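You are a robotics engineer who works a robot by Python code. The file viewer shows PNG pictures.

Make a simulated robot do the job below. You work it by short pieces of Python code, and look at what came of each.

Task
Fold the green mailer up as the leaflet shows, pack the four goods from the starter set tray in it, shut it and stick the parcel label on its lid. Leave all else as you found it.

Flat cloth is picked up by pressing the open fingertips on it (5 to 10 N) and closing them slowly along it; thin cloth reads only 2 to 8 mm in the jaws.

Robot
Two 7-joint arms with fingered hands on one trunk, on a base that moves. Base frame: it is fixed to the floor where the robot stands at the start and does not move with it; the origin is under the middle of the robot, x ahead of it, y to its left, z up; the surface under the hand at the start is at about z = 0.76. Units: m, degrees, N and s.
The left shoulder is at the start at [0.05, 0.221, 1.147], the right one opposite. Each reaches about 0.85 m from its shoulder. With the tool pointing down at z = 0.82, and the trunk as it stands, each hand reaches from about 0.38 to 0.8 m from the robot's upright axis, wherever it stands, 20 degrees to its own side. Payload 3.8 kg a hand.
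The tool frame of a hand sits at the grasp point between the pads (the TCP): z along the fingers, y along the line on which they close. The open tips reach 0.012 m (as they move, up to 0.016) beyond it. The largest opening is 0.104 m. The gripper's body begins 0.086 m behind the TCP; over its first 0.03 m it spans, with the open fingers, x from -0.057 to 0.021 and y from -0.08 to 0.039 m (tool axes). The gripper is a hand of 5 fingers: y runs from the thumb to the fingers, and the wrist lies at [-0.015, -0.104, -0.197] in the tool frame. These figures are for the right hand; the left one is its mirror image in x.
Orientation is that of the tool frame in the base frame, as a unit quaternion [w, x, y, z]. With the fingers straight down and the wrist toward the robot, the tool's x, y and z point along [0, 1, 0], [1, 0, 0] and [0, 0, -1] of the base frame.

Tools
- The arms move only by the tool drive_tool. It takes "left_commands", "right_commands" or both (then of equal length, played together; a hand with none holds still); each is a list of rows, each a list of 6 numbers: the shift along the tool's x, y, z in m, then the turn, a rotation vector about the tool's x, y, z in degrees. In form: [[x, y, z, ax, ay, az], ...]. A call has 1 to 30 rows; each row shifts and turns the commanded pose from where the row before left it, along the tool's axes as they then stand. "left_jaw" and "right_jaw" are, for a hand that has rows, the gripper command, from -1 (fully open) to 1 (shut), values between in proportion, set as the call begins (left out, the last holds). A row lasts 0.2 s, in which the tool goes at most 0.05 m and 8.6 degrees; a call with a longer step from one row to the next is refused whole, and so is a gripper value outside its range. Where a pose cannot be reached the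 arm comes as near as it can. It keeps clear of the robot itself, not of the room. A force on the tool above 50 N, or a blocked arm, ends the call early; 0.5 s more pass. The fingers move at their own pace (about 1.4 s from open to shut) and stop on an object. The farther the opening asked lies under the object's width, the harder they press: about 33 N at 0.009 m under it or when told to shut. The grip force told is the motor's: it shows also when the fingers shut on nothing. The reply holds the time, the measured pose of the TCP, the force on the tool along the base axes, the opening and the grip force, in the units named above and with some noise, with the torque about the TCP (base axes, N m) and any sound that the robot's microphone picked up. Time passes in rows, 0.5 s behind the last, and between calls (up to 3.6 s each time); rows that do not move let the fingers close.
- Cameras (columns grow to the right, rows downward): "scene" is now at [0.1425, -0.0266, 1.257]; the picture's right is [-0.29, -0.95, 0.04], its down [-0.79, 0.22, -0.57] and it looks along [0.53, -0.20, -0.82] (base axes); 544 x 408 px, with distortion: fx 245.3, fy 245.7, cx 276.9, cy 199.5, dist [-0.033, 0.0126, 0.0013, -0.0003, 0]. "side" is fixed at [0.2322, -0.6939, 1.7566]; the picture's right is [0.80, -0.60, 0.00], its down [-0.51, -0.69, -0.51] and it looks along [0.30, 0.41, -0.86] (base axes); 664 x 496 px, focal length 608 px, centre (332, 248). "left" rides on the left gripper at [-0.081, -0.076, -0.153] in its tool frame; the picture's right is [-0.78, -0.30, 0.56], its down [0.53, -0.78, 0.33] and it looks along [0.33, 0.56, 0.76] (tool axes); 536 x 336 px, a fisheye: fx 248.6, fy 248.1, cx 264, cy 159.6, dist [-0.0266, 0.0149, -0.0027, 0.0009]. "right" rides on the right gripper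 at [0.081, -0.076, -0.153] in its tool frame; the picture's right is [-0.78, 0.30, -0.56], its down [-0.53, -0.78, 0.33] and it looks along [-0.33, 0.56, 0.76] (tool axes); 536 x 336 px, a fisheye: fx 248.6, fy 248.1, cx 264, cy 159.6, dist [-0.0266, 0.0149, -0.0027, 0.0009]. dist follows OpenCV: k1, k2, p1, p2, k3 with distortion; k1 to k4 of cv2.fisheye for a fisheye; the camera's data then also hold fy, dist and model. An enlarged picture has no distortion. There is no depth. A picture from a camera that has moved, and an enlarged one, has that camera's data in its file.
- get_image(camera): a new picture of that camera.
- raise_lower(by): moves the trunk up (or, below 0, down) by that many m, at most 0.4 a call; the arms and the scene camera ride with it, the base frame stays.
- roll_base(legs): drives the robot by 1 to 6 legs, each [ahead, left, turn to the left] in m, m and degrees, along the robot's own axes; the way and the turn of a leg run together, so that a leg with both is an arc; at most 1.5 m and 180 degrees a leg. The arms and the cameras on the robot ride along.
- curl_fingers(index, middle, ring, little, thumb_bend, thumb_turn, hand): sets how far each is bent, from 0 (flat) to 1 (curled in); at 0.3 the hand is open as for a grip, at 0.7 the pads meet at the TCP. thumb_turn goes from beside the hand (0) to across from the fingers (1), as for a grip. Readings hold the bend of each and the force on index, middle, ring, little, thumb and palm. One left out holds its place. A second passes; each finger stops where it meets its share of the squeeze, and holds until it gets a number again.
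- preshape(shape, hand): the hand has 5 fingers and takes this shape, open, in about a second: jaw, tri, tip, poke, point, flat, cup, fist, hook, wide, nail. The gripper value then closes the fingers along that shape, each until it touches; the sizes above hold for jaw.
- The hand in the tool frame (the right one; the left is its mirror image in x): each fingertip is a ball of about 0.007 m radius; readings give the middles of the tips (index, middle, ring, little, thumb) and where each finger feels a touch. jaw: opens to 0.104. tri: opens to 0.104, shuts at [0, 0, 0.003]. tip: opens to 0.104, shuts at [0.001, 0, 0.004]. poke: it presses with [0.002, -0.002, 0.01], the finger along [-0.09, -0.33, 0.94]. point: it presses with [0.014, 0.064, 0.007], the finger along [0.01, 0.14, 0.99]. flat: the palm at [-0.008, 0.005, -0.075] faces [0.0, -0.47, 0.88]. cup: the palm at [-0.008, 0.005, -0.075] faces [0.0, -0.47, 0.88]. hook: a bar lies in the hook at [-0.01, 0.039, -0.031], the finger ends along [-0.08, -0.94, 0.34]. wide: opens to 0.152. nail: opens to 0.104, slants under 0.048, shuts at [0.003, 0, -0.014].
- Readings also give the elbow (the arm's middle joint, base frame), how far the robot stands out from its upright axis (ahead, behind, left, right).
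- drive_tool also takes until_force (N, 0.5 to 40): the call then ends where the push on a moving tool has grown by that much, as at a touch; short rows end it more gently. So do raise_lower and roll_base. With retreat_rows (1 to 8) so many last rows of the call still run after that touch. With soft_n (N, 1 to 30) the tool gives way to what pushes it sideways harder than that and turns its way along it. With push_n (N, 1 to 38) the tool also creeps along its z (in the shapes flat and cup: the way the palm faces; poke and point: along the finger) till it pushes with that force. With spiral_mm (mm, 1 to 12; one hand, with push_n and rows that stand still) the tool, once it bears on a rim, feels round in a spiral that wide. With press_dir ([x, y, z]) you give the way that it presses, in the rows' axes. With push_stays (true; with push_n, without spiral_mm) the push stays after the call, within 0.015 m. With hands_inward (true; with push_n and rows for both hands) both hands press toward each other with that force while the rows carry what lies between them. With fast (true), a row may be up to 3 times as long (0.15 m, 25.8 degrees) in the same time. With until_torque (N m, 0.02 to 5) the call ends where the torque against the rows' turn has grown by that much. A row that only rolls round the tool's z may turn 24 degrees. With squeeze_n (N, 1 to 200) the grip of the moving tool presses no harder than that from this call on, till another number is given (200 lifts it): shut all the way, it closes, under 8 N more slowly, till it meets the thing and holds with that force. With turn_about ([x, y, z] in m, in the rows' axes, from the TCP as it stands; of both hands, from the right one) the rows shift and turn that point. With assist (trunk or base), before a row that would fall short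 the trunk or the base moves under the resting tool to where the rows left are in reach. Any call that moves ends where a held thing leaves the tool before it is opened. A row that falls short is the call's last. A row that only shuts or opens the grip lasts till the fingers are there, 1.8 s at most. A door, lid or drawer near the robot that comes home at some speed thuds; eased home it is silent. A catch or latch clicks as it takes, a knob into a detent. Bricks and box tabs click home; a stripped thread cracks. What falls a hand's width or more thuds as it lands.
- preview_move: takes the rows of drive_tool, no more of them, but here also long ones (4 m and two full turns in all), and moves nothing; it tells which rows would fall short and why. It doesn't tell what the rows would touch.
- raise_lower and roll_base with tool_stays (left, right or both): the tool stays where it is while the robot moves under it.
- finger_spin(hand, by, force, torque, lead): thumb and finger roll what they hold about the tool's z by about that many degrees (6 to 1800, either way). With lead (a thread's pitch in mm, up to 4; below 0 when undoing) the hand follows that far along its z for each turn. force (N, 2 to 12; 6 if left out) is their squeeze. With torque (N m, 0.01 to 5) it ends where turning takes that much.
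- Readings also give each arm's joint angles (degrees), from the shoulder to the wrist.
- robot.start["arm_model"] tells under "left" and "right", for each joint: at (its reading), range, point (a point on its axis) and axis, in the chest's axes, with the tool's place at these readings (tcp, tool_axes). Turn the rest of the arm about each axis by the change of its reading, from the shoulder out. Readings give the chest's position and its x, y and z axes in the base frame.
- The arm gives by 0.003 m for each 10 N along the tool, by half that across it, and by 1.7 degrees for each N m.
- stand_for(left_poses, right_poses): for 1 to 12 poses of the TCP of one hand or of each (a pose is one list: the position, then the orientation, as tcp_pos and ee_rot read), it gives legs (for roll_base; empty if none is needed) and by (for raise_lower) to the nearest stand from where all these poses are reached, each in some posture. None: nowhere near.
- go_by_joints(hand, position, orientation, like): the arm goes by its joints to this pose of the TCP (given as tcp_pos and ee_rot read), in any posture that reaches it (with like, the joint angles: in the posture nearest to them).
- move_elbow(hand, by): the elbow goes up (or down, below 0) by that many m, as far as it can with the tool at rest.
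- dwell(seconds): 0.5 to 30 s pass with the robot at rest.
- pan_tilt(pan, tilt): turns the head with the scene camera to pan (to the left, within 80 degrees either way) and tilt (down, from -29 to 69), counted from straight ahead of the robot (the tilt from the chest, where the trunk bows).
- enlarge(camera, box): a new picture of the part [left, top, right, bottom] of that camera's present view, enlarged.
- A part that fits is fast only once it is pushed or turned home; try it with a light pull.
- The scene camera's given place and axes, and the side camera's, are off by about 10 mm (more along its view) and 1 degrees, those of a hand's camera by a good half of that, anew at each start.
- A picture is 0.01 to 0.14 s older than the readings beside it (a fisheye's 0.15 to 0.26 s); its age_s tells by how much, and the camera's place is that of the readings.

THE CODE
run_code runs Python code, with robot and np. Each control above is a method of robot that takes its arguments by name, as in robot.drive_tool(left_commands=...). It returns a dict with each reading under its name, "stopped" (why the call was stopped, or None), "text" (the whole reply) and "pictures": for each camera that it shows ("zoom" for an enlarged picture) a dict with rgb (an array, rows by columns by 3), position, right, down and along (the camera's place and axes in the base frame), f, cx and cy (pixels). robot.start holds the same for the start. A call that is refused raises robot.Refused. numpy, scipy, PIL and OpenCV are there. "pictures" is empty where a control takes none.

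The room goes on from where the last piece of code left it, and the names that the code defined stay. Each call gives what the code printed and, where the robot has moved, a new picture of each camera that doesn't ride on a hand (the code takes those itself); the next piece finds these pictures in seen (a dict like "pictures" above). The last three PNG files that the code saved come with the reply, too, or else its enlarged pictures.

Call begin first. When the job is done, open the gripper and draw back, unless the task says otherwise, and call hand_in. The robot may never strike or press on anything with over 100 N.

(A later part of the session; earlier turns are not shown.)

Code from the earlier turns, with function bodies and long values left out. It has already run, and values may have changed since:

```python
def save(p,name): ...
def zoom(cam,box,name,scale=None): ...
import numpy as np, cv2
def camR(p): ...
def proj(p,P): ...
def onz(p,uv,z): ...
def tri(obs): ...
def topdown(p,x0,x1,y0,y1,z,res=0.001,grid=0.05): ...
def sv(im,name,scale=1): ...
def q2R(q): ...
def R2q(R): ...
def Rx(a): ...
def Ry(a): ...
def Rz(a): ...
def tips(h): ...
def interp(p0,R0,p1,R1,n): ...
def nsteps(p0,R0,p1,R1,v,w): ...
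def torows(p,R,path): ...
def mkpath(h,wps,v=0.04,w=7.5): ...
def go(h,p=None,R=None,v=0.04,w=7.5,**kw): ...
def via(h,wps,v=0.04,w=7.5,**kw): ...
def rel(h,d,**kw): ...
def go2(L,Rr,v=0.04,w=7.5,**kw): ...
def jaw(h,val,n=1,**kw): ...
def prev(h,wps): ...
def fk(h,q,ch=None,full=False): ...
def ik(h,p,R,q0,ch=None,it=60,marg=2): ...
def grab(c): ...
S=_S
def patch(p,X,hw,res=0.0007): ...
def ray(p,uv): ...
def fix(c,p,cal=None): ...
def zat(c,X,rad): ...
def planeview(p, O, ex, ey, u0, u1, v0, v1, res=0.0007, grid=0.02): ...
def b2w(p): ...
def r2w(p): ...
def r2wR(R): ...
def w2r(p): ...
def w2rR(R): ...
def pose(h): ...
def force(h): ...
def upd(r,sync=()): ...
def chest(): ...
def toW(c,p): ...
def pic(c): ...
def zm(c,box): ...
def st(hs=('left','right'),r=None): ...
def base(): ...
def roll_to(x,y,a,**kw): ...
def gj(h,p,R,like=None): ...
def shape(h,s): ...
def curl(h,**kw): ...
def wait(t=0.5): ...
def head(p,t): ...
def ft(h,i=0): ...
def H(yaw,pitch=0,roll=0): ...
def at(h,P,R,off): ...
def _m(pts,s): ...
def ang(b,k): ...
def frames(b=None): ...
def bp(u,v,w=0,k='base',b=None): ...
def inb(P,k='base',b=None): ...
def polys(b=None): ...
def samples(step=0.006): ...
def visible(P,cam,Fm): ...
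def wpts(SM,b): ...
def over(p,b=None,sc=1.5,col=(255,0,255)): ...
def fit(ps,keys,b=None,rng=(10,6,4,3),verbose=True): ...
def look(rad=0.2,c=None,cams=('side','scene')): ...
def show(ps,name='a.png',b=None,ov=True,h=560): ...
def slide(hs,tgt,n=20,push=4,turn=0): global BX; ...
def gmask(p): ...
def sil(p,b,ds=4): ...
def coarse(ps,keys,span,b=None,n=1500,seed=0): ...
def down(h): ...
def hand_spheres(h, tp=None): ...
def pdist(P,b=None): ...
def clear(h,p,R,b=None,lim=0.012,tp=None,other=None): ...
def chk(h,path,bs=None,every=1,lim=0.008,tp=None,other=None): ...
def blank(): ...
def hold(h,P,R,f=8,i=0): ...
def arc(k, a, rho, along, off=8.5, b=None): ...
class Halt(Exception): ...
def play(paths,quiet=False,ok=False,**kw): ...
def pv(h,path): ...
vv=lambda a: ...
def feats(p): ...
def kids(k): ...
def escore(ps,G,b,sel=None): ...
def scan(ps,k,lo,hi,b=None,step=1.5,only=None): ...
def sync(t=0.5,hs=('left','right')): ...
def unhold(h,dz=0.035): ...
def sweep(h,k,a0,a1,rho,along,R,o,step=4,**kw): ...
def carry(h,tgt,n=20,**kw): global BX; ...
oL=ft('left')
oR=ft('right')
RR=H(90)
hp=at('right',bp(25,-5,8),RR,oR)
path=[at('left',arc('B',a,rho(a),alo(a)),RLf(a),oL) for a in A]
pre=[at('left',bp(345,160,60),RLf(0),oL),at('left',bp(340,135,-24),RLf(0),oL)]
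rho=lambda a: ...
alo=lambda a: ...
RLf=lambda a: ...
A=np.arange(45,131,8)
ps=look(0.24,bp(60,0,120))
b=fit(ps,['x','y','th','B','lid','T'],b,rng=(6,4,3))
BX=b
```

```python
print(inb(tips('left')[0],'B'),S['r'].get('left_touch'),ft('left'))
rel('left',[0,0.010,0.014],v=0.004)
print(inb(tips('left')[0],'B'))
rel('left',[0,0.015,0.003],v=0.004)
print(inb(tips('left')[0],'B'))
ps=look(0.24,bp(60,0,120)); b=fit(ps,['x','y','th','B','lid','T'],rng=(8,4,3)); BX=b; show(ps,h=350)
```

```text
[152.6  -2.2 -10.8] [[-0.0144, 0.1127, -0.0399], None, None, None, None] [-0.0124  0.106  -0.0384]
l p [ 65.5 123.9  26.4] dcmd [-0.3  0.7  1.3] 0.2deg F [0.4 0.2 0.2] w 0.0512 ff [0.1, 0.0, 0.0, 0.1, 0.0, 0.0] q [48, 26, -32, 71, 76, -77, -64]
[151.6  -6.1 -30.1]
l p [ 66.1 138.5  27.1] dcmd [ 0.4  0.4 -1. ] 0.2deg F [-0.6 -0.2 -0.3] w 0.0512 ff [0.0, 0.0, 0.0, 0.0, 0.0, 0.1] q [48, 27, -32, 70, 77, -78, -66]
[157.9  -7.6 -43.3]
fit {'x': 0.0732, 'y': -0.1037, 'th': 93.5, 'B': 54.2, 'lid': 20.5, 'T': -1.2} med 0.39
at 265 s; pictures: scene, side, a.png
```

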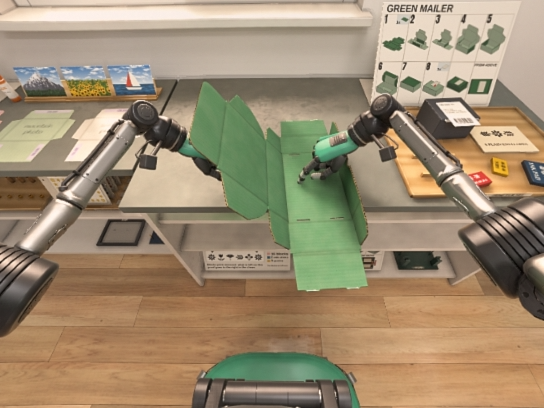

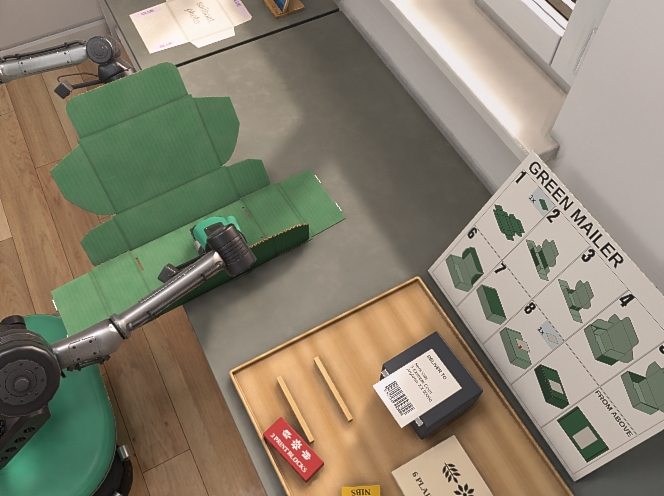

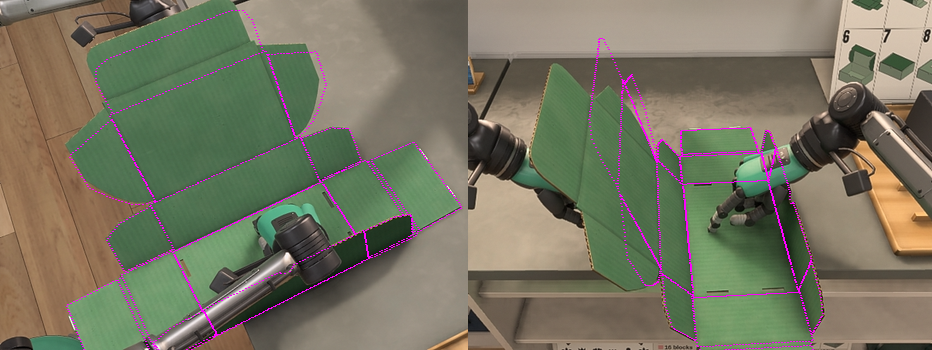

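```python
BX.update(lid=2.,T=0.); BX=scan(ps,'B',45,65); BX=fit(ps,['x','y','th','B','lid','T'],rng=(4,3))
unhold('right',0.03); go('right',*at('right',bp(20,-5,22),RR,oR),quiet=True); hold('right',bp(20,-5,0),RR,f=12)
RLf=lambda a: H(-82,np.interp(a,[50,90,130],[-13,-8,0]))
A=np.arange(48,131,8)
chk('left',[at('left',arc('B',a,56,15),RLf(a),oL) for a in A],[dict(BX,B=max(a,55)) for a in A],every=2)
go('left',*at('left',arc('B',46,58,15),RLf(46),oL),v=0.008)
sweep('left','B',46,123,58,15,RLf,oL,step=3); st('right')
ps=look(0.24,bp(20,0,120)); b=scan(ps,'B',100,135,only=['B','eBL','eBR']); b=scan(ps,'lid',-15,20,b); b=fit(ps,['x','y','th','B','lid','T'],b,rng=(6,4,3)); show(ps,b=b,h=400)
sweep('left','B',123,66,58,15,RLf,oL,step=4); wait(1)
ps=look(0.24,bp(60,0,120)); BX=scan(ps,'B',60,100); BX=fit(ps,['x','y','th','B','lid','T'],rng=(6,4,3))
```

```text
fit {'x': 0.073, 'y': -0.1038, 'th': 93.5, 'B': 53.8, 'lid': 1.7, 'T': 2.9} med 0.39
r p [  91.8 -145.7    5.1] dcmd [0. 0. 0.] 0.0deg F [ 0.6 -4.6 11.4] w 0.096 ff [10.8, 0.0, 0.0, 0.0, 0.0, 0.0] q [60, 20, -39, 48, 79, -81, -82]
0 {'B:f0': 7}  
2 {'B:f0': 0}  
4 {'B:f0': 0}  
6 {'B:f0': 0}  
8 {'B:f0': 0}  
10 {'B:f0': 0}  
l p [ 49.8 107.   -7.9] dcmd [ 0.5  0.3 -0.1] 0.2deg F [-0.5 -0.8  0.7] w 0.0512 ff [0.0, 0.1, 0.0, 0.1, 0.0, 0.0] q [42, 24, -29, 68, 82, -73, -73]
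l p [52.4 39.2 35.3] dcmd [-0.3 -4.   7.1] 1.8deg F [ 0.9 -2.1  9.4] w 0.0533 ff [11.5, 0.1, 0.0, 0.0, 0.1, 0.0] q [50, 19, -38, 74, 70, -75, -55]
r p [  91.5 -145.2    5.4] dcmd [-0.3  0.5  0.3] 0.4deg F [-0.4 -1.8 10.9] w 0.0 ff [11.4, 0.0, 0.0, 0.1, 0.0, 0.1] q [60, 20, -38, 48, 79, -81, -82]
fit {'x': 0.0732, 'y': -0.1058, 'th': 93.2, 'B': 124.2, 'lid': -4.6, 'T': 6.1} med 0.49
l p [50.6 92.4 15.8] dcmd [ 0.5 -0.8  6.8] 2.6deg F [-0.8  3.2  8.9] w 0.0558 ff [25.9, 0.0, 0.0, 0.1, 0.0, 0.0] q [43, 23, -29, 71, 81, -74, -70]
fit {'x': 0.0727, 'y': -0.106, 'th': 93.2, 'B': 75.9, 'lid': 2.4, 'T': 2.8} med 0.43
at 282 s; pictures: scene, side, a.png
```

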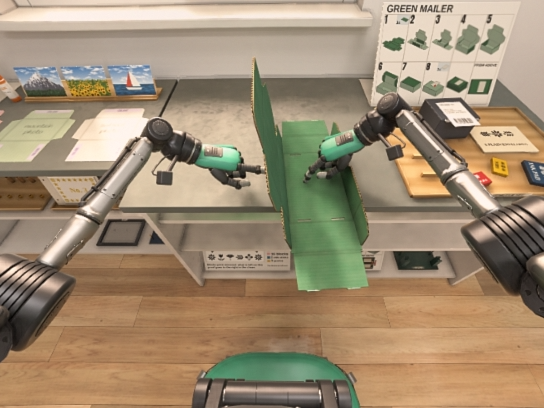

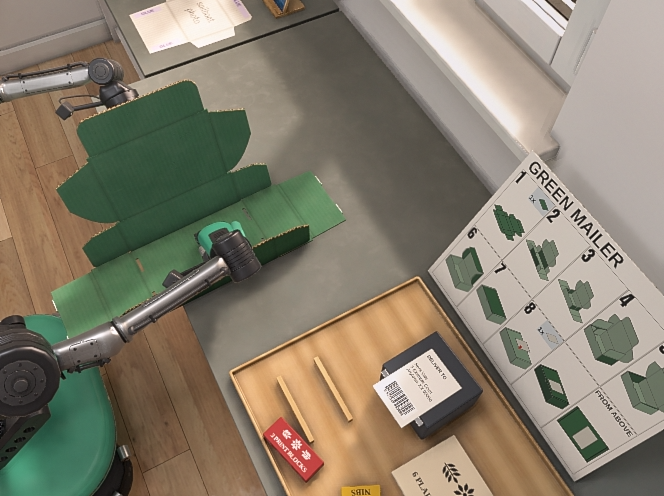

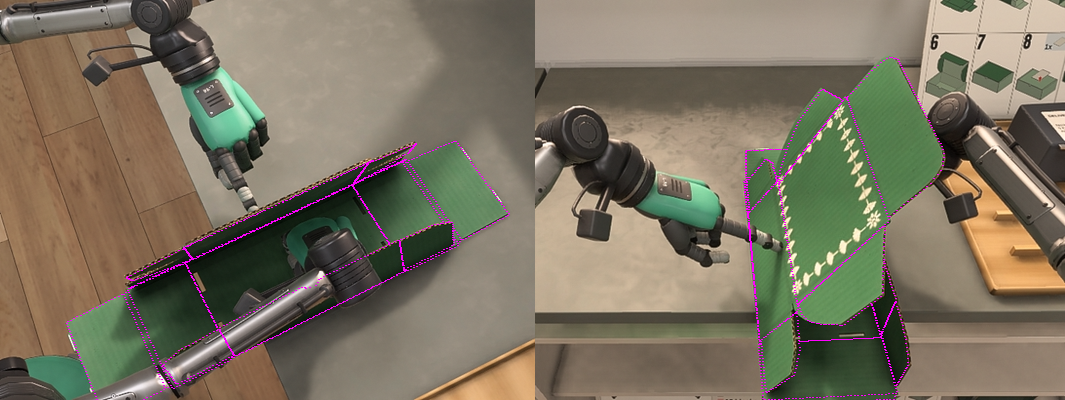

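```python
print(inb(tips('left')[0],'B'),S['r'].get('left_touch'),ft('left'),S['r']['left_bend'])
z1=zat('left',tips('left')[0],0.03); z2=zat('scene',tips('left')[0],0.04); show([z1,z2],ov=False,h=400)
rel('left',[0,0.004,0.014],v=0.004)
print(inb(tips('left')[0],'B'),ft('left'))
rel('left',[0,0.02,0.003],v=0.004)
ps=look(0.24,bp(60,0,120)); BX=scan(ps,'B',60,100); BX=fit(ps,['x','y','th','B','lid','T'],rng=(6,4,3))
```

```text
[150.1  16.7 -10.3] [[-0.0154, 0.1105, -0.0362], None, None, None, None] [-0.0137  0.1022 -0.0335] [0.0, 1.0, 1.0, 1.0, 0.98, 0.87]
l p [48.9 94.8 25.2] dcmd [-1.2 -2.4  2.2] 1.2deg F [-0.8  0.5  1.1] w 0.0514 ff [7.2, 0.0, 0.0, 0.0, 0.1, 0.1] q [44, 24, -30, 73, 80, -75, -68]
[151.3  17.6 -16.3] [-0.0121  0.098  -0.0248]
l p [ 49.7 115.7  26.4] dcmd [-0.4 -1.5  0.4] 0.4deg F [-0.3  0.2 -0.2] w 0.0506 ff [0.0, 0.0, 0.0, 0.1, 0.0, 0.0] q [43, 26, -29, 74, 81, -76, -68]
fit {'x': 0.0728, 'y': -0.106, 'th': 93.2, 'B': 73.7, 'lid': 2.3, 'T': 3.1} med 0.44
at 285 s; pictures: scene, side, a.png
```

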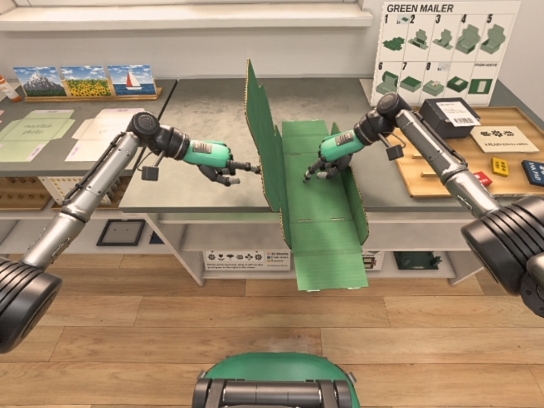

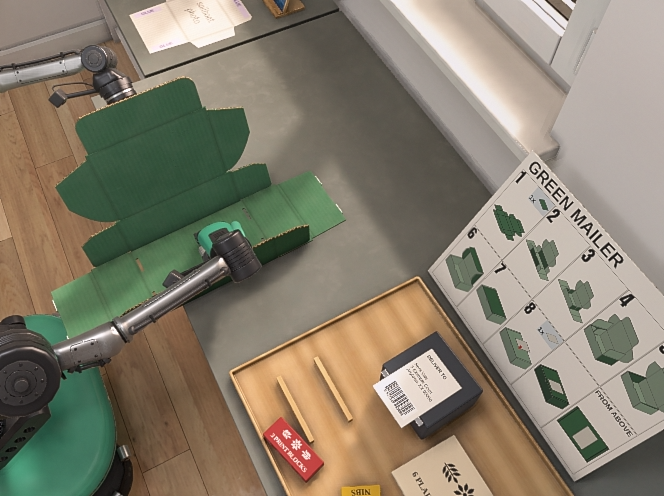

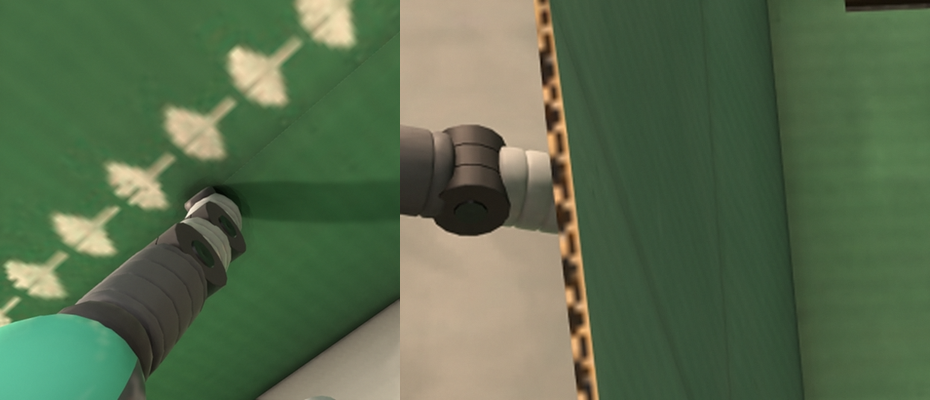

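```python
sync(0.5,('left',)); oL=ft('left'); print(oL)
RLf=lambda a: H(-84,np.interp(a,[60,100,120,140],[-10,-8,6,22]))
go('left',*at('left',arc('B',64,52,15),RLf(64),oL),v=0.008)
sweep('left','B',64,112,52,15,RLf,oL,step=3); print(inb(tips('left')[0],'B',dict(BX,B=112)))
sweep('left','B',112,138,52,15,RLf,oL,step=2); st('right')
ps=look(0.24,bp(20,0,120)); b=scan(ps,'B',115,145,only=['B','eBL','eBR']); b=scan(ps,'lid',-30,10,b); b=fit(ps,['x','y','th','B','lid','T'],b,rng=(6,4,3)); show(ps,b=b,h=400)
print(inb(tips('left')[0],'B',b))
sweep('left','B',138,72,52,15,RLf,oL,step=4); wait(1)
ps=look(0.24,bp(60,0,120)); BX=scan(ps,'B',70,100,dict(b,lid=0.,T=3.)); BX=fit(ps,['x','y','th','B','lid','T'],rng=(6,4,3))
```

```text
[-0.0121  0.0965 -0.0253]
l p [54.2 92.7  1. ] dcmd [-0.2  1.2 -2.2] 0.2deg F [-0.3  0.6  0.2] w 0.0507 ff [0.0, 0.0, 0.0, 0.0, 0.0, 0.0] q [45, 22, -31, 67, 79, -75, -71]
l p [56.3 56.  29.2] dcmd [0.2 0.7 0.9] 0.4deg F [0.5 1.8 1. ] w 0.0447 ff [1.8, 0.0, 0.0, 0.0, 0.1, 0.0] q [52, 19, -40, 70, 70, -78, -58]
[119.1  14.1 -13.9]
l p [58.1 41.3 53.5] dcmd [1.1 4.7 1. ] 0.4deg F [0.2 8.4 5.3] w 0.0454 ff [8.3, 0.1, 0.1, 0.0, 0.0, 0.0] q [64, 11, -50, 65, 58, -88, -45]
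r p [  91.  -145.3    5.9] dcmd [-0.9  0.4  0.8] 0.5deg F [ 0.2 -2.8 12.3] w 0.0 ff [13.1, 0.0, 0.0, 0.0, 0.0, 1.3] q [60, 20, -38, 48, 79, -81, -82]
fit {'x': 0.0729, 'y': -0.106, 'th': 93.3, 'B': 123.9, 'lid': 1.1, 'T': 5.9} med 0.49
[118.3  13.7  -3.8]
l p [55.  88.3  6.6] dcmd [ 0.3  2.8 -1. ] 0.4deg F [-0.2  0.2 -0.1] w 0.0511 ff [0.1, 0.0, 0.1, 0.0, 0.0, 0.0] q [46, 22, -33, 68, 78, -75, -69]
fit {'x': 0.073, 'y': -0.1059, 'th': 93.2, 'B': 98.5, 'lid': 0.5, 'T': 5.1} med 0.44
at 299 s; pictures: scene, side, a.png
```

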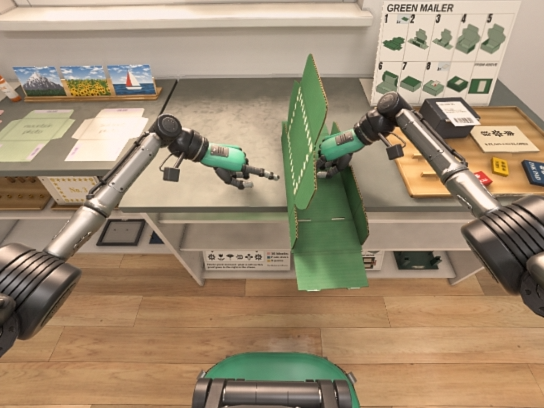

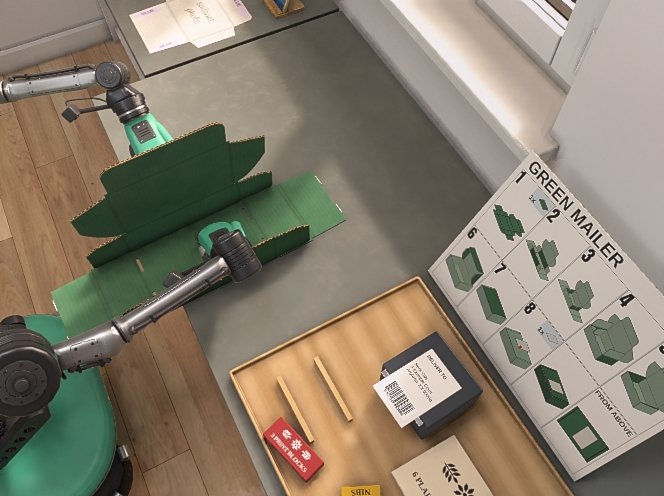

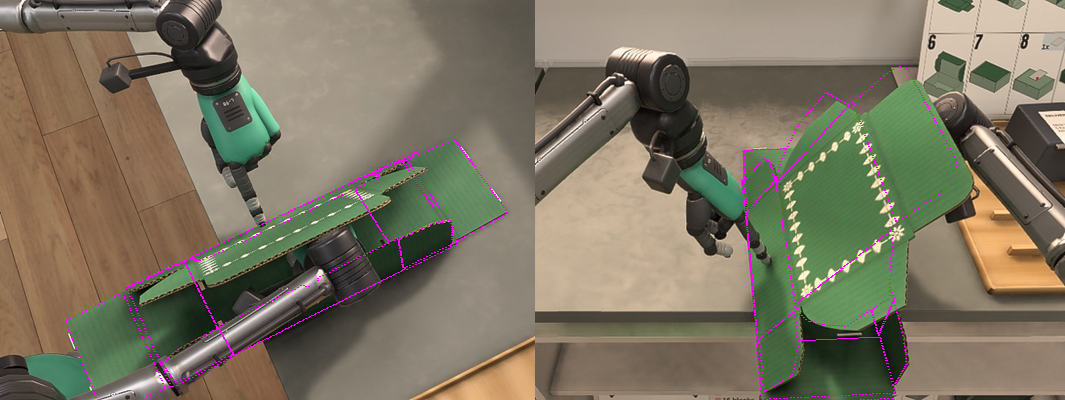

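```python
RL=H(-5,-10)
p0=at('left',arc('B',104,272,150,off=-9),RL,oL); p1=at('left',arc('B',104,272,78,off=-9),RL,oL)
pre=[(S['cmd']['left'][0]+[-0.02,0.08,0.08],None),([-0.16,0.18,0.26],RL),([-0.2,0.0,0.26],RL),p0,p1]
path=mkpath('left',pre); chk('left',path,every=3)
chk('left',[at('left',arc('B',a,272,78,off=-9),RL,oL) for a in (98,85,70)],[dict(BX,B=a) for a in (98,85,70)])
pv('left',[(p,R if R is not None else S['cmd']['left'][1]) for p,R in pre])
```

```text
0 {}  
3 {}  
6 {}  
9 {}  [11, 57, 0, 142, 60, -72, 13]
12 {} IK!0.054 [37, 49, -11, 142, 59, -104, 38]
15 {} IK!0.061 [92, 44, -65, 142, 66, -111, 82]
18 {} IK!0.021 [108, 21, -83, 142, 65, -111, 110]
21 {}  
23 {}  
0 {'T:f0': -8}  [31, -12, -48, 126, -25, -113, 29]
1 {'T:f0': -8}  [25, -10, -40, 136, -25, -113, 18]
2 {'T:f0': -8} IK!0.011 [19, -8, -29, 142, -21, -112, 9]
left ['left hand would fall short: row 2, 3, 4, 5 (row 2: joint 4 at its end (1 is at the shoulder); short by 0.085 m and 26.0 degrees; another posture of the arm reaches the last pose; with assist the robot looks for a place from which the rows are in reach)']
at 299 s; pictures: scene, side
```

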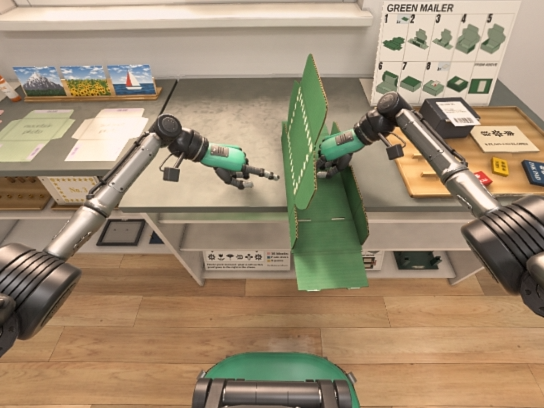

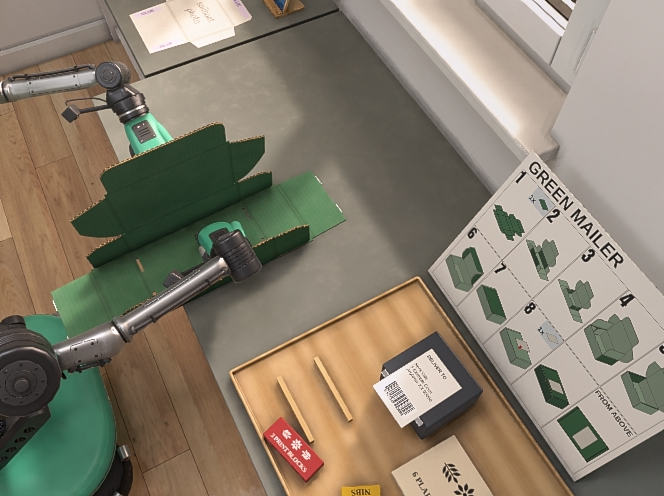

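```python
go('left',S['cmd']['left'][0]+[0,0.08,0.10],H(-80,0),quiet=True)
shape('left','point'); sync(0.5,('left',)); oL=ft('left')
RL=H(-80,8)
print(bp(371,0,0,'T'),oL)
def hk(a,dz=0): 
    b=dict(BX,B=a); P=bp(371,-20,0,'T',b); return at('left',P+np.array([0,-0.016,-0.014+dz]),RL,oL)
pre=[([0.08,0.16,0.34],RL),hk(BX['B'],0.04),hk(BX['B'])]
chk('left',mkpath('left',pre),every=4)
via('left',pre[:2],quiet=True); go('left',*pre[2],v=0.01,quiet=True)
play({'left':[hk(a) for a in np.arange(98,69,-2)]}); st('right')
ps=look(0.24,bp(60,0,120)); b=scan(ps,'B',60,100,only=['B','eBL','eBR']); b=scan(ps,'lid',-25,5,b,only=['lid','dL','dR']); b=scan(ps,'T',-20,10,b); b=fit(ps,['x','y','th','B','lid','T'],b,rng=(4,3)); show(ps,b=b,h=350)
play({'left':[hk(a) for a in np.arange(70,99,3)]+[hk(98,0.02),hk(98,0.04)]},quiet=True); wait(0.5)
ps=look(0.24,bp(60,0,120)); BX=scan(ps,'B',70,100); BX=fit(ps,['x','y','th','B','lid','T'],rng=(6,4,3))
```

```text
[ 0.0716 -0.0812  0.2912] [-0.0147  0.0623  0.0003]
0 {}  
4 {}  
8 {}  
11 {'T:f0': 7}  
l p [ 86.9 113.4 273.7] dcmd [-0.3  1.9 -2. ] 0.3deg F [ 0.6 -0.   0.7] w 0.0 ff [0.1, 0.0, 0.0, 0.0, 0.0, 0.0] q [86, 25, -49, 67, 85, -96, -43]
r p [  91.9 -145.4    5.9] dcmd [0.1 0.2 0.8] 0.6deg F [-0.9 -0.8 11.6] w 0.0 ff [11.7, 0.0, 0.0, 0.0, 0.1, 0.0] q [60, 20, -38, 48, 79, -81, -82]
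fit {'x': 0.0731, 'y': -0.106, 'th': 93.3, 'B': 86.5, 'lid': -25.3, 'T': 9.5} med 0.44
fit {'x': 0.0728, 'y': -0.1058, 'th': 93.2, 'B': 83.4, 'lid': -2.8, 'T': 5.0} med 0.49
at 313 s; pictures: scene, side, a.png
```

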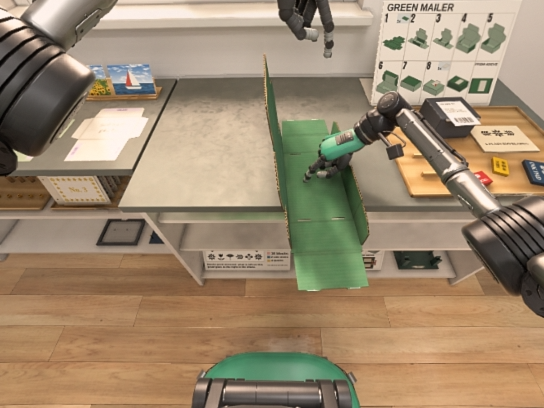

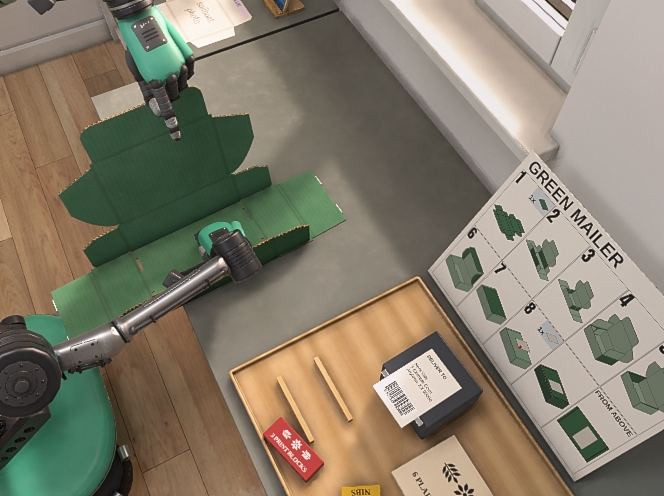

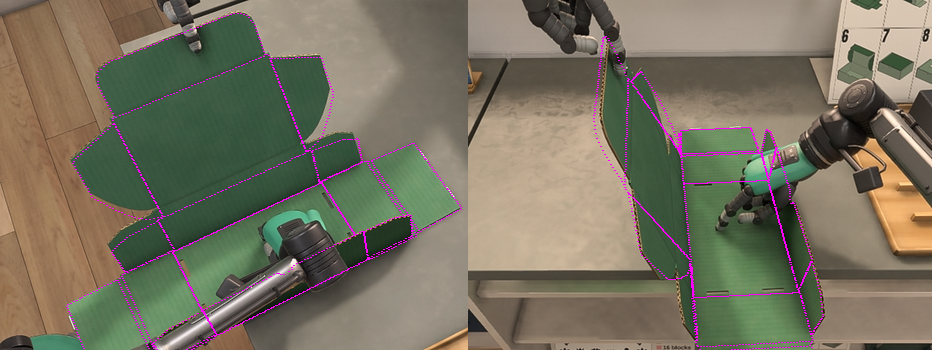

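```python
go('left',[0.07,0.20,0.33],H(-80,0),quiet=True); go('left',[0.05,0.17,0.10],H(-84,-8),quiet=True)
curl('left',index=0.0); sync(0.5,('left',)); oL=ft('left')
go('left',*at('left',arc('B',70,52,15),RLf(70),oL),v=0.02,quiet=True)
for a in (104,111,117,122,126):
    sweep('left','B',72,a,52,15,RLf,oL,step=4,quiet=True); f=force('left')
    ps=look(0.24,bp(40,0,120)); b=scan(ps,'B',a-12,a+6); b=fit(ps,['B','lid','T'],b,rng=(6,4,3),verbose=False)
    sweep('left','B',a,72,52,15,RLf,oL,step=4,quiet=True); wait(0.5)
    ps=look(0.24,bp(60,0,120)); BX=scan(ps,'B',75,100); BX=fit(ps,['x','y','th','B','lid','T'],rng=(6,4,3),verbose=False)
    print(a,round(b['B'],1),np.round(f,1),'->',round(BX['B'],1),round(BX['lid'],1))
    if BX['B']>87.3: break
blank()
```

```text
104 103.6 [0.1 0.9 0.9] -> 95.9 0.2
at 326 s; pictures: scene, side, a.png
```

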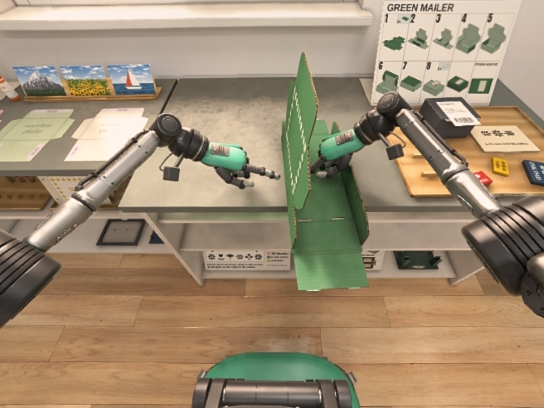

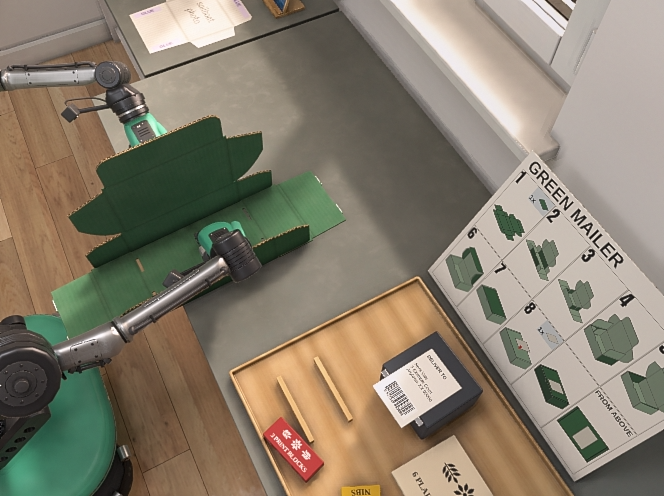

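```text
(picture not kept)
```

```python
go('left',S['cmd']['left'][0]+[0,0.08,0.10],H(-80,0),quiet=True)
shape('left','point'); sync(0.5,('left',)); oL=ft('left'); RL=H(-80,8)
a0=BX['B']
via('left',[([0.08,0.16,0.34],RL),hk(a0,0.04)],quiet=True); go('left',*hk(a0),v=0.01,quiet=True)
play({'left':[hk(a) for a in np.arange(a0,79,-1.5)]},quiet=True)
play({'left':[hk(a) for a in np.arange(80,94,3)]+[hk(93,0.02),hk(93,0.045)]},quiet=True); wait(0.5)
ps=look(0.24,bp(60,0,120)); BX=scan(ps,'B',75,100); BX=fit(ps,['x','y','th','B','lid','T'],rng=(6,4,3))
go('left',[0.05,0.25,0.33],H(-60),quiet=True); go('left',[0.0,0.36,0.2],H(-40),quiet=True)
unhold('right',0.04); go('right',S['cmd']['right'][0]+[0,-0.02,0.10],quiet=True)
go('right',bp(-90,-35,135),H(93),quiet=True)
shape('right','jaw'); jaw('right',0.1,n=3,quiet=True); sync()
go('right',bp(-76,-35,115),H(93),quiet=True); go('right',bp(-76,-35,52),H(93),v=0.02); wait(0.5)
jaw('right',1,n=5,squeeze_n=22); rel('right',[0,0,0.003],v=0.003)
ps=look(0.24,bp(20,0,100)); BX=coarse(ps,['x','y','th'],[0.004,0.004,2],n=150); BX=fit(ps,['x','y','th','F','B','lid'],rng=(6,4,3)); show(ps,h=350)
```

```text
fit {'x': 0.0728, 'y': -0.1058, 'th': 93.1, 'B': 83.5, 'lid': -1.9, 'T': 4.6} med 0.50
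r p [ 112.1 -178.7   54.1] dcmd [0.2 1.1 0.6] 0.0deg F [-0.5  0.5  0.1] w 0.0461 ff [0.0, 0.0, 0.0, 0.0, 0.0, 0.1] q [67, 19, -37, 41, 77, -89, -86]
r p [ 112.2 -179.    54.1] dcmd [0.4 0.8 0.6] 0.2deg F [ 0.  -0.1  0.9] w 0.0001 ff [13.4, 5.4, 2.7, 0.1, 21.6, 0.1] q [67, 20, -37, 42, 78, -89, -86]
r p [ 111.4 -179.6   56.4] dcmd [-0.4  0.1 -0.1] 0.1deg F [-0.3  0.  -0.9] w 0.0001 ff [12.1, 5.7, 2.5, 0.1, 20.3, 0.1] q [67, 20, -37, 42, 78, -89, -86]
fit {'x': 0.0767, 'y': -0.1047, 'th': 88.6, 'F': 90.9, 'B': 82.9, 'lid': -1.1} med 0.50
at 355 s; pictures: scene, side, a.png
```

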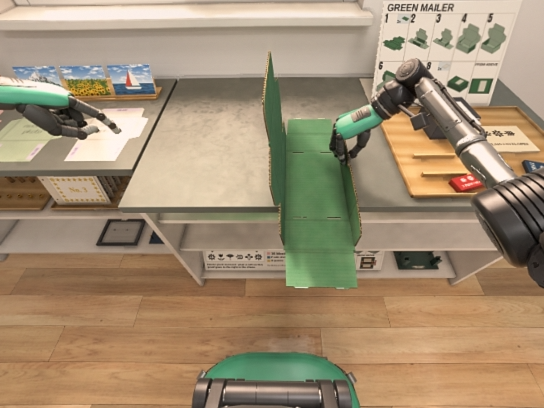

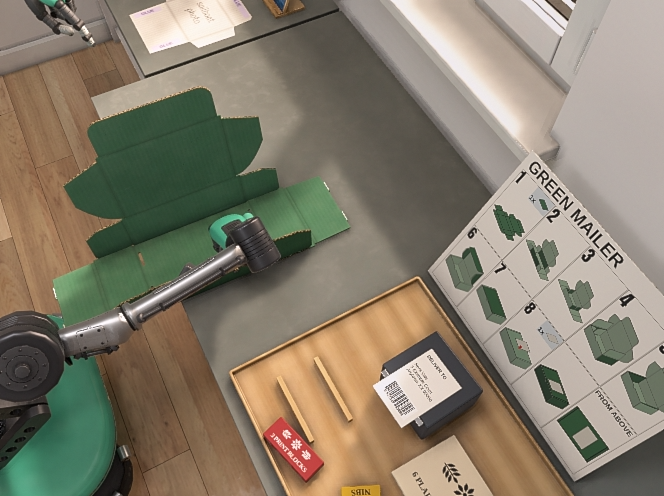

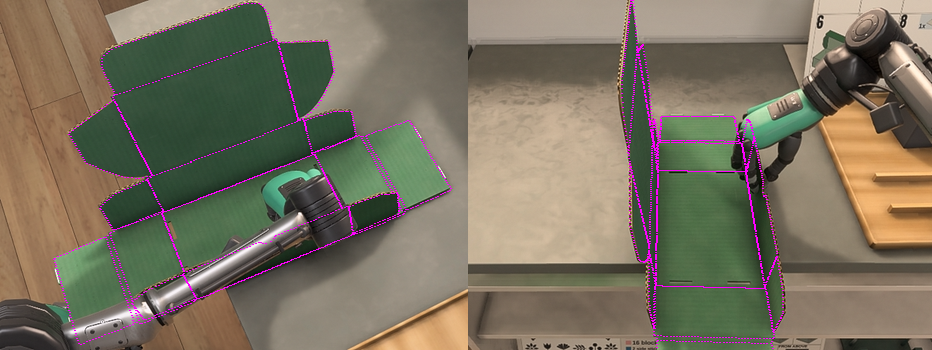

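```python
carry('right',dict(x=0.11,y=-0.02,th=45),n=22)
ps=look(0.26,bp(20,0,100)); BX=coarse(ps,['x','y','th'],[0.006,0.006,3],n=200); BX=fit(ps,['x','y','th','B'],rng=(8,4,3))
carry('right',dict(x=0.07,y=0.02,th=2),n=22)
ps=look(0.26,bp(20,0,100)); BX=coarse(ps,['x','y','th'],[0.006,0.006,3],n=200); BX=fit(ps,['x','y','th','B'],rng=(8,4,3)); show(ps,h=350)
```

```text
r p [ 81.7 -97.2  57.2] dcmd [-2.1  1.5  0.7] 0.3deg F [ 0.   0.3 -0.1] w 0.0001 ff [13.6, 5.1, 2.9, 0.0, 21.6, 0.0] q [48, 27, -38, 85, 55, -68, -19]
fit {'x': 0.113, 'y': -0.0234, 'th': 42.1, 'B': 84.2} med 0.54
r p [ -3.  -17.1  57.4] dcmd [-2.2  1.6  0.9] 0.3deg F [ 0.2  1.1 -0.8] w 0.0001 ff [10.3, 6.5, 1.7, 0.0, 18.2, 0.0] q [37, 18, -47, 109, 10, -86, 41]
fit {'x': 0.0729, 'y': 0.0106, 'th': -4.5, 'B': 85.2} med 0.50
at 365 s; pictures: scene, side, a.png
```

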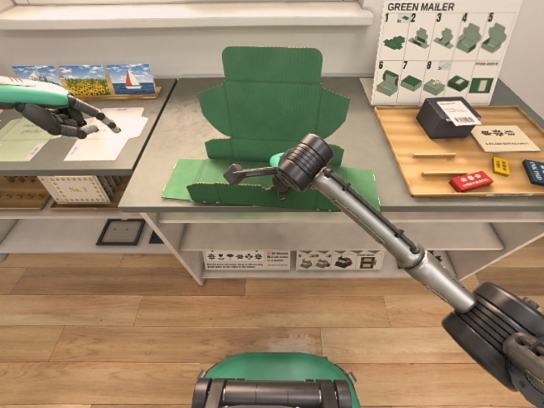

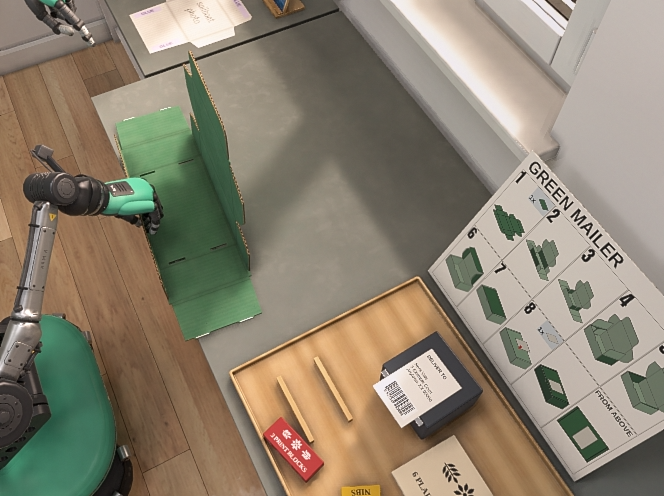

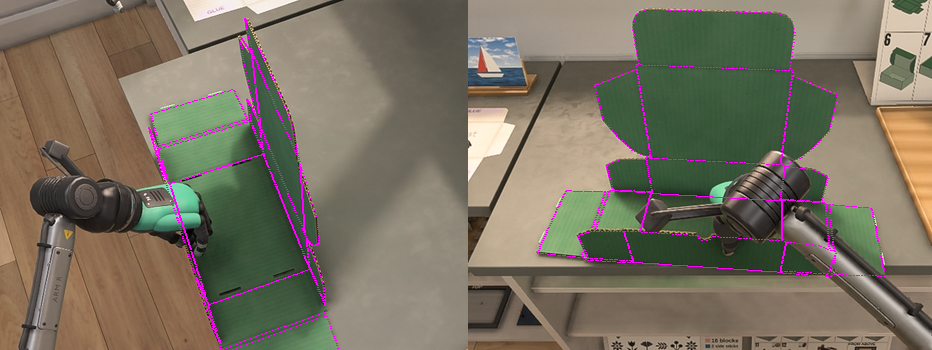

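```python
carry('right',dict(x=0.045,y=0.02,th=-0.5),n=8)
rel('right',[0,0,-0.003],v=0.003,quiet=True)
jaw('right',0.1,n=4,quiet=True); rel('right',[0,0,0.08],quiet=True); go('right',[0.0,-0.2,0.17],H(50),quiet=True); sync()
ps=look(0.22,bp(20,0,90)); BX=coarse(ps,['x','y','th'],[0.004,0.004,2],n=150); BX=fit(ps,['x','y','th','B','F','lid','T'],rng=(6,4,3)); show(ps,h=400)
```

```text
r p [-28.6 -14.6  56.5] dcmd [-2.1 -0.2 -0. ] 0.3deg F [-0.5 -1.   0.6] w 0.0001 ff [10.7, 7.2, 2.2, 0.0, 20.3, 0.1] q [34, 20, -48, 114, 11, -86, 40]
fit {'x': 0.0424, 'y': 0.0249, 'th': 4.7, 'B': 85.6, 'F': 89.6, 'lid': 1.4, 'T': 1.2} med 0.47
at 373 s; pictures: scene, side, a.png
```

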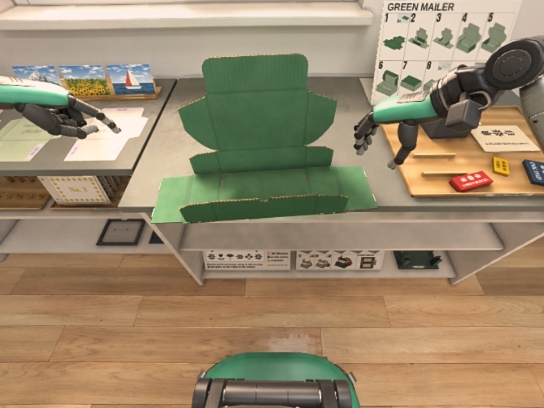

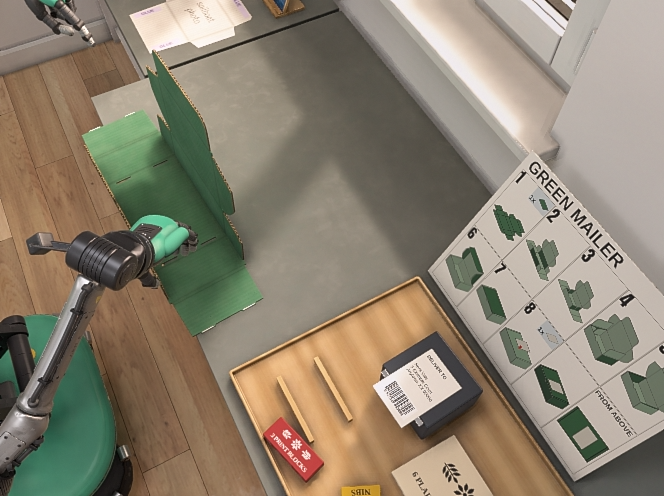

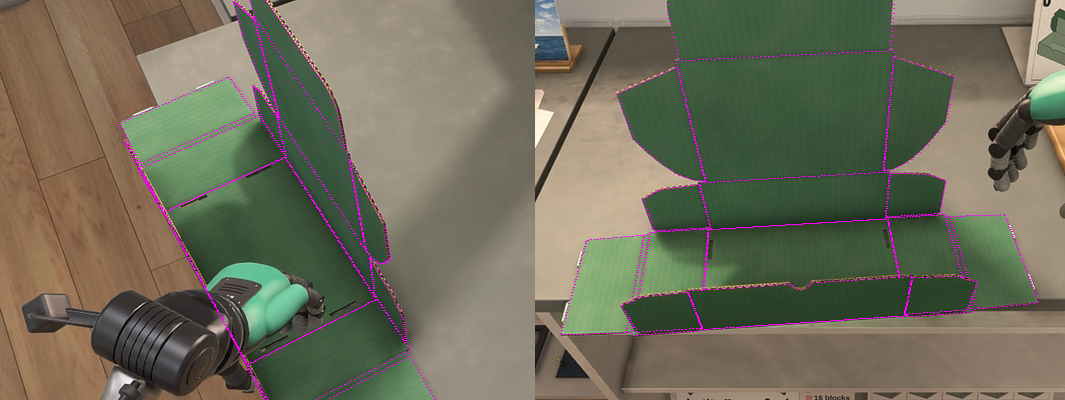

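```python
shape('right','point'); curl('left',index=0.0); sync()
oL=ft('left'); oR=ft('right'); th=BX['th']
RR=H(th+72); hp=at('right',bp(10,0,8),RR,oR); chk('right',[hp],lim=0.015)
RLf=lambda a: H(th+np.interp(a,[0,60,125],[-60,-80,-92]),-3)
A=np.arange(-10,126,15)
chk('left',[at('left',arc('eFL',a,52,-111),RLf(a),oL) for a in A],[dict(BX,eFL=max(a,0)) for a in A],every=2,other=hp)
RLb=lambda a: H(th+np.interp(a,[0,60,125],[-97,-90,-80]),-5)
chk('left',[at('left',arc('eBL',a,52,109),RLb(a),oL) for a in A],[dict(BX,eBL=max(a,0),eFL=85) for a in A],every=2,other=hp)
go('right',*at('right',bp(10,0,110),RR,oR),quiet=True); go('right',*at('right',bp(10,0,35),RR,oR),quiet=True)
hold('right',bp(10,0,0),RR,f=12)
p0=at('left',arc('eFL',-15,52,-111),RLf(0),oL)
via('left',[(p0[0]+[-0.02,0.03,0.09],p0[1]),p0],v=0.03,quiet=True)
sweep('left','eFL',-15,120,52,-111,RLf,oL,step=5)
ps=look(0.13,bp(-30,100,35)); b=scan(ps,'eFL',90,135); b=fit(ps,['x','y','th','F','eFL'],b,rng=(4,3)); p1=over(ps[1],b,0.9)
sweep('left','eFL',120,55,52,-111,RLf,oL,step=7,quiet=True); wait(0.5)
ps=look(0.13,bp(-30,100,35)); BX=scan(ps,'eFL',55,110); BX=fit(ps,['x','y','th','F','eFL'],rng=(4,3)); sv(np.hstack([p1,over(ps[1],BX,0.9)]),'a.png')
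```

```text
0 {'base:f0': 0, 'table:f0': 2}  
0 {}  
2 {'eFL:f0': 0}  
4 {'eFL:f0': 0}  
6 {'eFL:f0': 0}  
8 {'eFL:f0': 0}  
9 {'eFL:f0': 0}  
0 {} IK!0.041 
2 {'eBL:f0': 0} IK!0.020 
4 {'eBL:f0': 0}  
6 {'eBL:f0': 0}  
8 {'eBL:f0': 0}  
9 {'eBL:f0': 0}  
r p [ 49.8 -38.8   6.4] dcmd [0. 0. 0.] 0.0deg F [-0.2 -4.  10.7] w 0.0 ff [11.4, 0.0, 0.0, 0.0, 0.0, 0.0] q [47, 18, -38, 74, 64, -72, -50]
l p [ 13.9 218.    6.4] dcmd [ 0.1  3.4 -1.2] 0.4deg F [ 0.8  1.4 -0.1] w 0.0576 ff [0.5, 0.0, 0.0, 0.0, 0.0, 0.0] q [48, 47, -46, 78, 97, -72, -74]
fit {'x': 0.0419, 'y': 0.0252, 'th': 4.4, 'F': 89.2, 'eFL': 126.4} med 0.46
fit {'x': 0.0421, 'y': 0.0255, 'th': 4.4, 'F': 90.3, 'eFL': 86.3} med 0.42
at 396 s; pictures: scene, side, a.png
```

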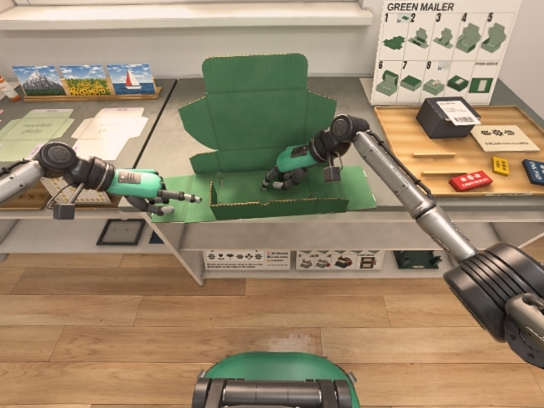

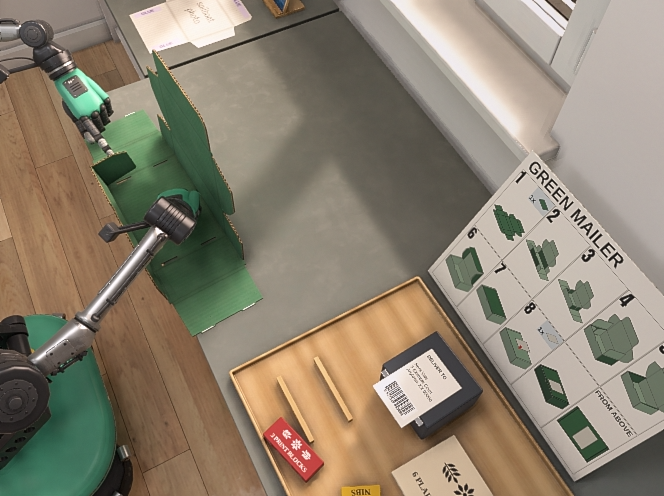

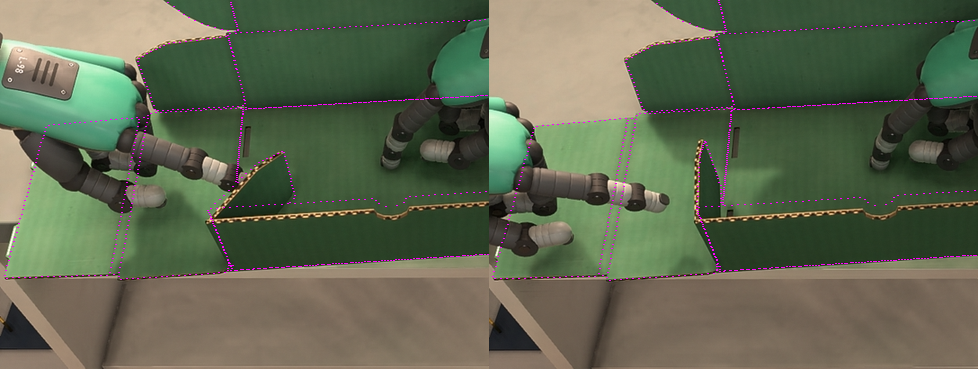

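```python
rel('left',[0,0.06,0.03],quiet=True)
unhold('right',0.03)
rel('right',[-0.0,0,0.10],quiet=True)
rel('right',[-0.06,0,0],quiet=True); rel('left',[-0.03,0.02,0.03],quiet=True)
roll_to(-0.44,0.02,0.0); head(0,50)
go('right',*at('right',bp(10,0,120),RR,oR),quiet=True); go('right',*at('right',bp(10,0,35),RR,oR),quiet=True)
hold('right',bp(10,0,0),RR,f=12)
p0=at('left',arc('eBL',-17,52,109),RLb(0),oL)
pre=[(p0[0]+[-0.03,0.07,0.03],p0[1]),(p0[0]+[0,0.06,0.0],p0[1]),p0]
chk('left',mkpath('left',pre),every=2); pv('left',pre)
via('left',pre,v=0.03,quiet=True)
sweep('left','eBL',-17,120,52,109,RLb,oL,step=5)
ps=look(0.13,bp(30,100,35)); b=scan(ps,'B',78,100); b=scan(ps,'eBL',90,140,b); b=fit(ps,['x','y','th','B','eBL'],b,rng=(4,3)); p1=over(ps[1],b,0.9)
sweep('left','eBL',120,55,52,109,RLb,oL,step=7,quiet=True); wait(0.5)
ps=look(0.13,bp(30,100,35)); BX=scan(ps,'B',78,100); BX=scan(ps,'eBL',55,110); BX=fit(ps,['x','y','th','B','eBL','eFL'],rng=(4,3)); sv(np.hstack([p1,over(ps[1],BX,0.9)]),'a.png')
```

```text
base [-0.4381  0.0215  0.2   ] None
r p [ 52.3 -35.8   5.7] dcmd [0. 0. 0.] 0.0deg F [-2.2 -2.9 12.2] w 0.0001 ff [12.6, 0.0, 0.1, 0.0, 0.1, 0.1] q [37, 26, -37, 92, 64, -72, -44]
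0 {}  
2 {}  
4 {} IK!0.011 
6 {}  
left ['left hand would fall short: row 2 (row 2: the arm is stretched; short by 0.016 m and 0.0 degrees; another posture of the arm reaches the last pose; with assist the robot looks for a place from which the rows are in reach)']
l p [136.5 354.   12.8] dcmd [-11.5  65.2  12.7] 0.1deg F [-0.5 -0.6 -0.3] w 0.0512 ff [0.0, 0.1, 0.0, 0.0, 0.1, 0.0] q [75, 26, -48, 11, 95, -92, -115]
  !! ['left hand out of reach, approached as far as the arm can: row 6 (row 6: the arm is stretched; short by 0.019 m and 0.0 degrees)']
Traceback (most recent call last):
  File "code55", line 12, in <module>
    via('left',pre,v=0.03,quiet=True)
    ~~~^^^^^^^^^^^^^^^^^^^^^^^^^^^^^^
Halt: stopped
at 410 s; pictures: scene, side
```

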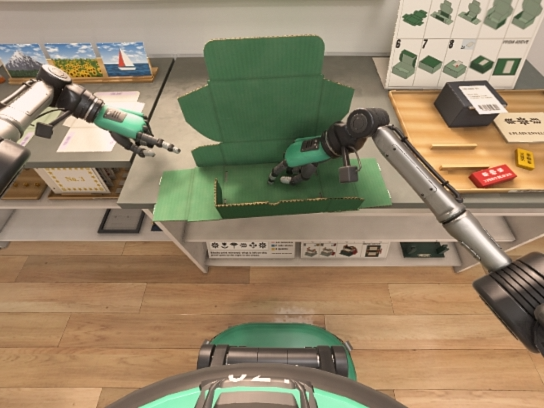

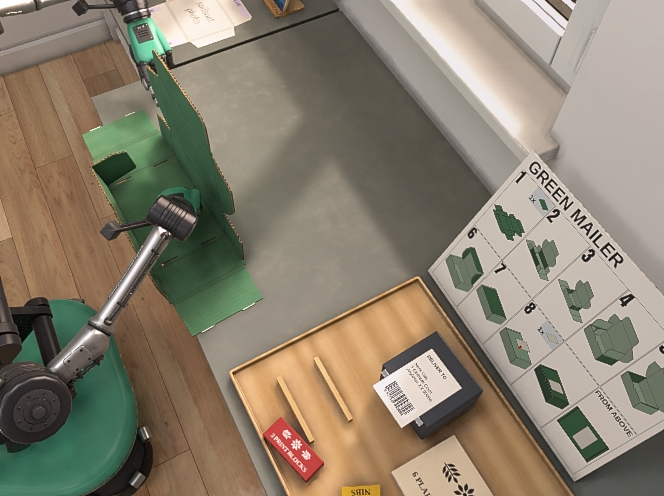

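```python
RLb=lambda a: H(th+np.interp(a,[0,60,125],[-86,-88,-80]),-5)
p0=at('left',arc('eBL',-19,52,109),RLb(0),oL)
pre=[(p0[0]+[-0.005,0.03,0.0],p0[1]),p0]
chk('left',mkpath('left',pre),every=1); pv('left',pre)
via('left',pre,v=0.02,quiet=True)
sweep('left','eBL',-19,120,52,109,RLb,oL,step=5)
ps=look(0.13,bp(30,100,35)); b=scan(ps,'B',78,100); b=scan(ps,'eBL',90,140,b); b=fit(ps,['x','y','th','B','eBL'],b,rng=(4,3)); p1=over(ps[1],b,0.9)
sweep('left','eBL',120,55,52,109,RLb,oL,step=7,quiet=True); wait(0.5)
ps=look(0.13,bp(30,100,35)); BX=scan(ps,'B',78,100); BX=scan(ps,'eBL',55,110); BX=fit(ps,['x','y','th','B','eBL','eFL'],rng=(4,3)); sv(np.hstack([p1,over(ps[1],BX,0.9)]),'a.png')
```

```text
0 {} IK!0.011 [76, 23, -48, 4, 95, -90, -114]
1 {} IK!0.023 [75, 22, -47, 4, 96, -88, -110]
2 {} IK!0.027 [75, 19, -47, 4, 96, -87, -108]
left ['every row is in reach']
l p [ 52.  216.5   8. ] dcmd [-1.8 -1.9  2.3] 0.6deg F [-0.4  0.6  1. ] w 0.0597 ff [1.2, 0.0, 0.1, 0.1, 0.0, 0.1] q [38, 51, -41, 90, 93, -62, -61]
fit {'x': 0.0411, 'y': 0.0252, 'th': 4.8, 'B': 98.3, 'eBL': 121.1} med 0.52
fit {'x': 0.0414, 'y': 0.0253, 'th': 4.9, 'B': 84.5, 'eBL': 83.2, 'eFL': 86.9} med 0.42
at 421 s; pictures: scene, side, a.png
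```

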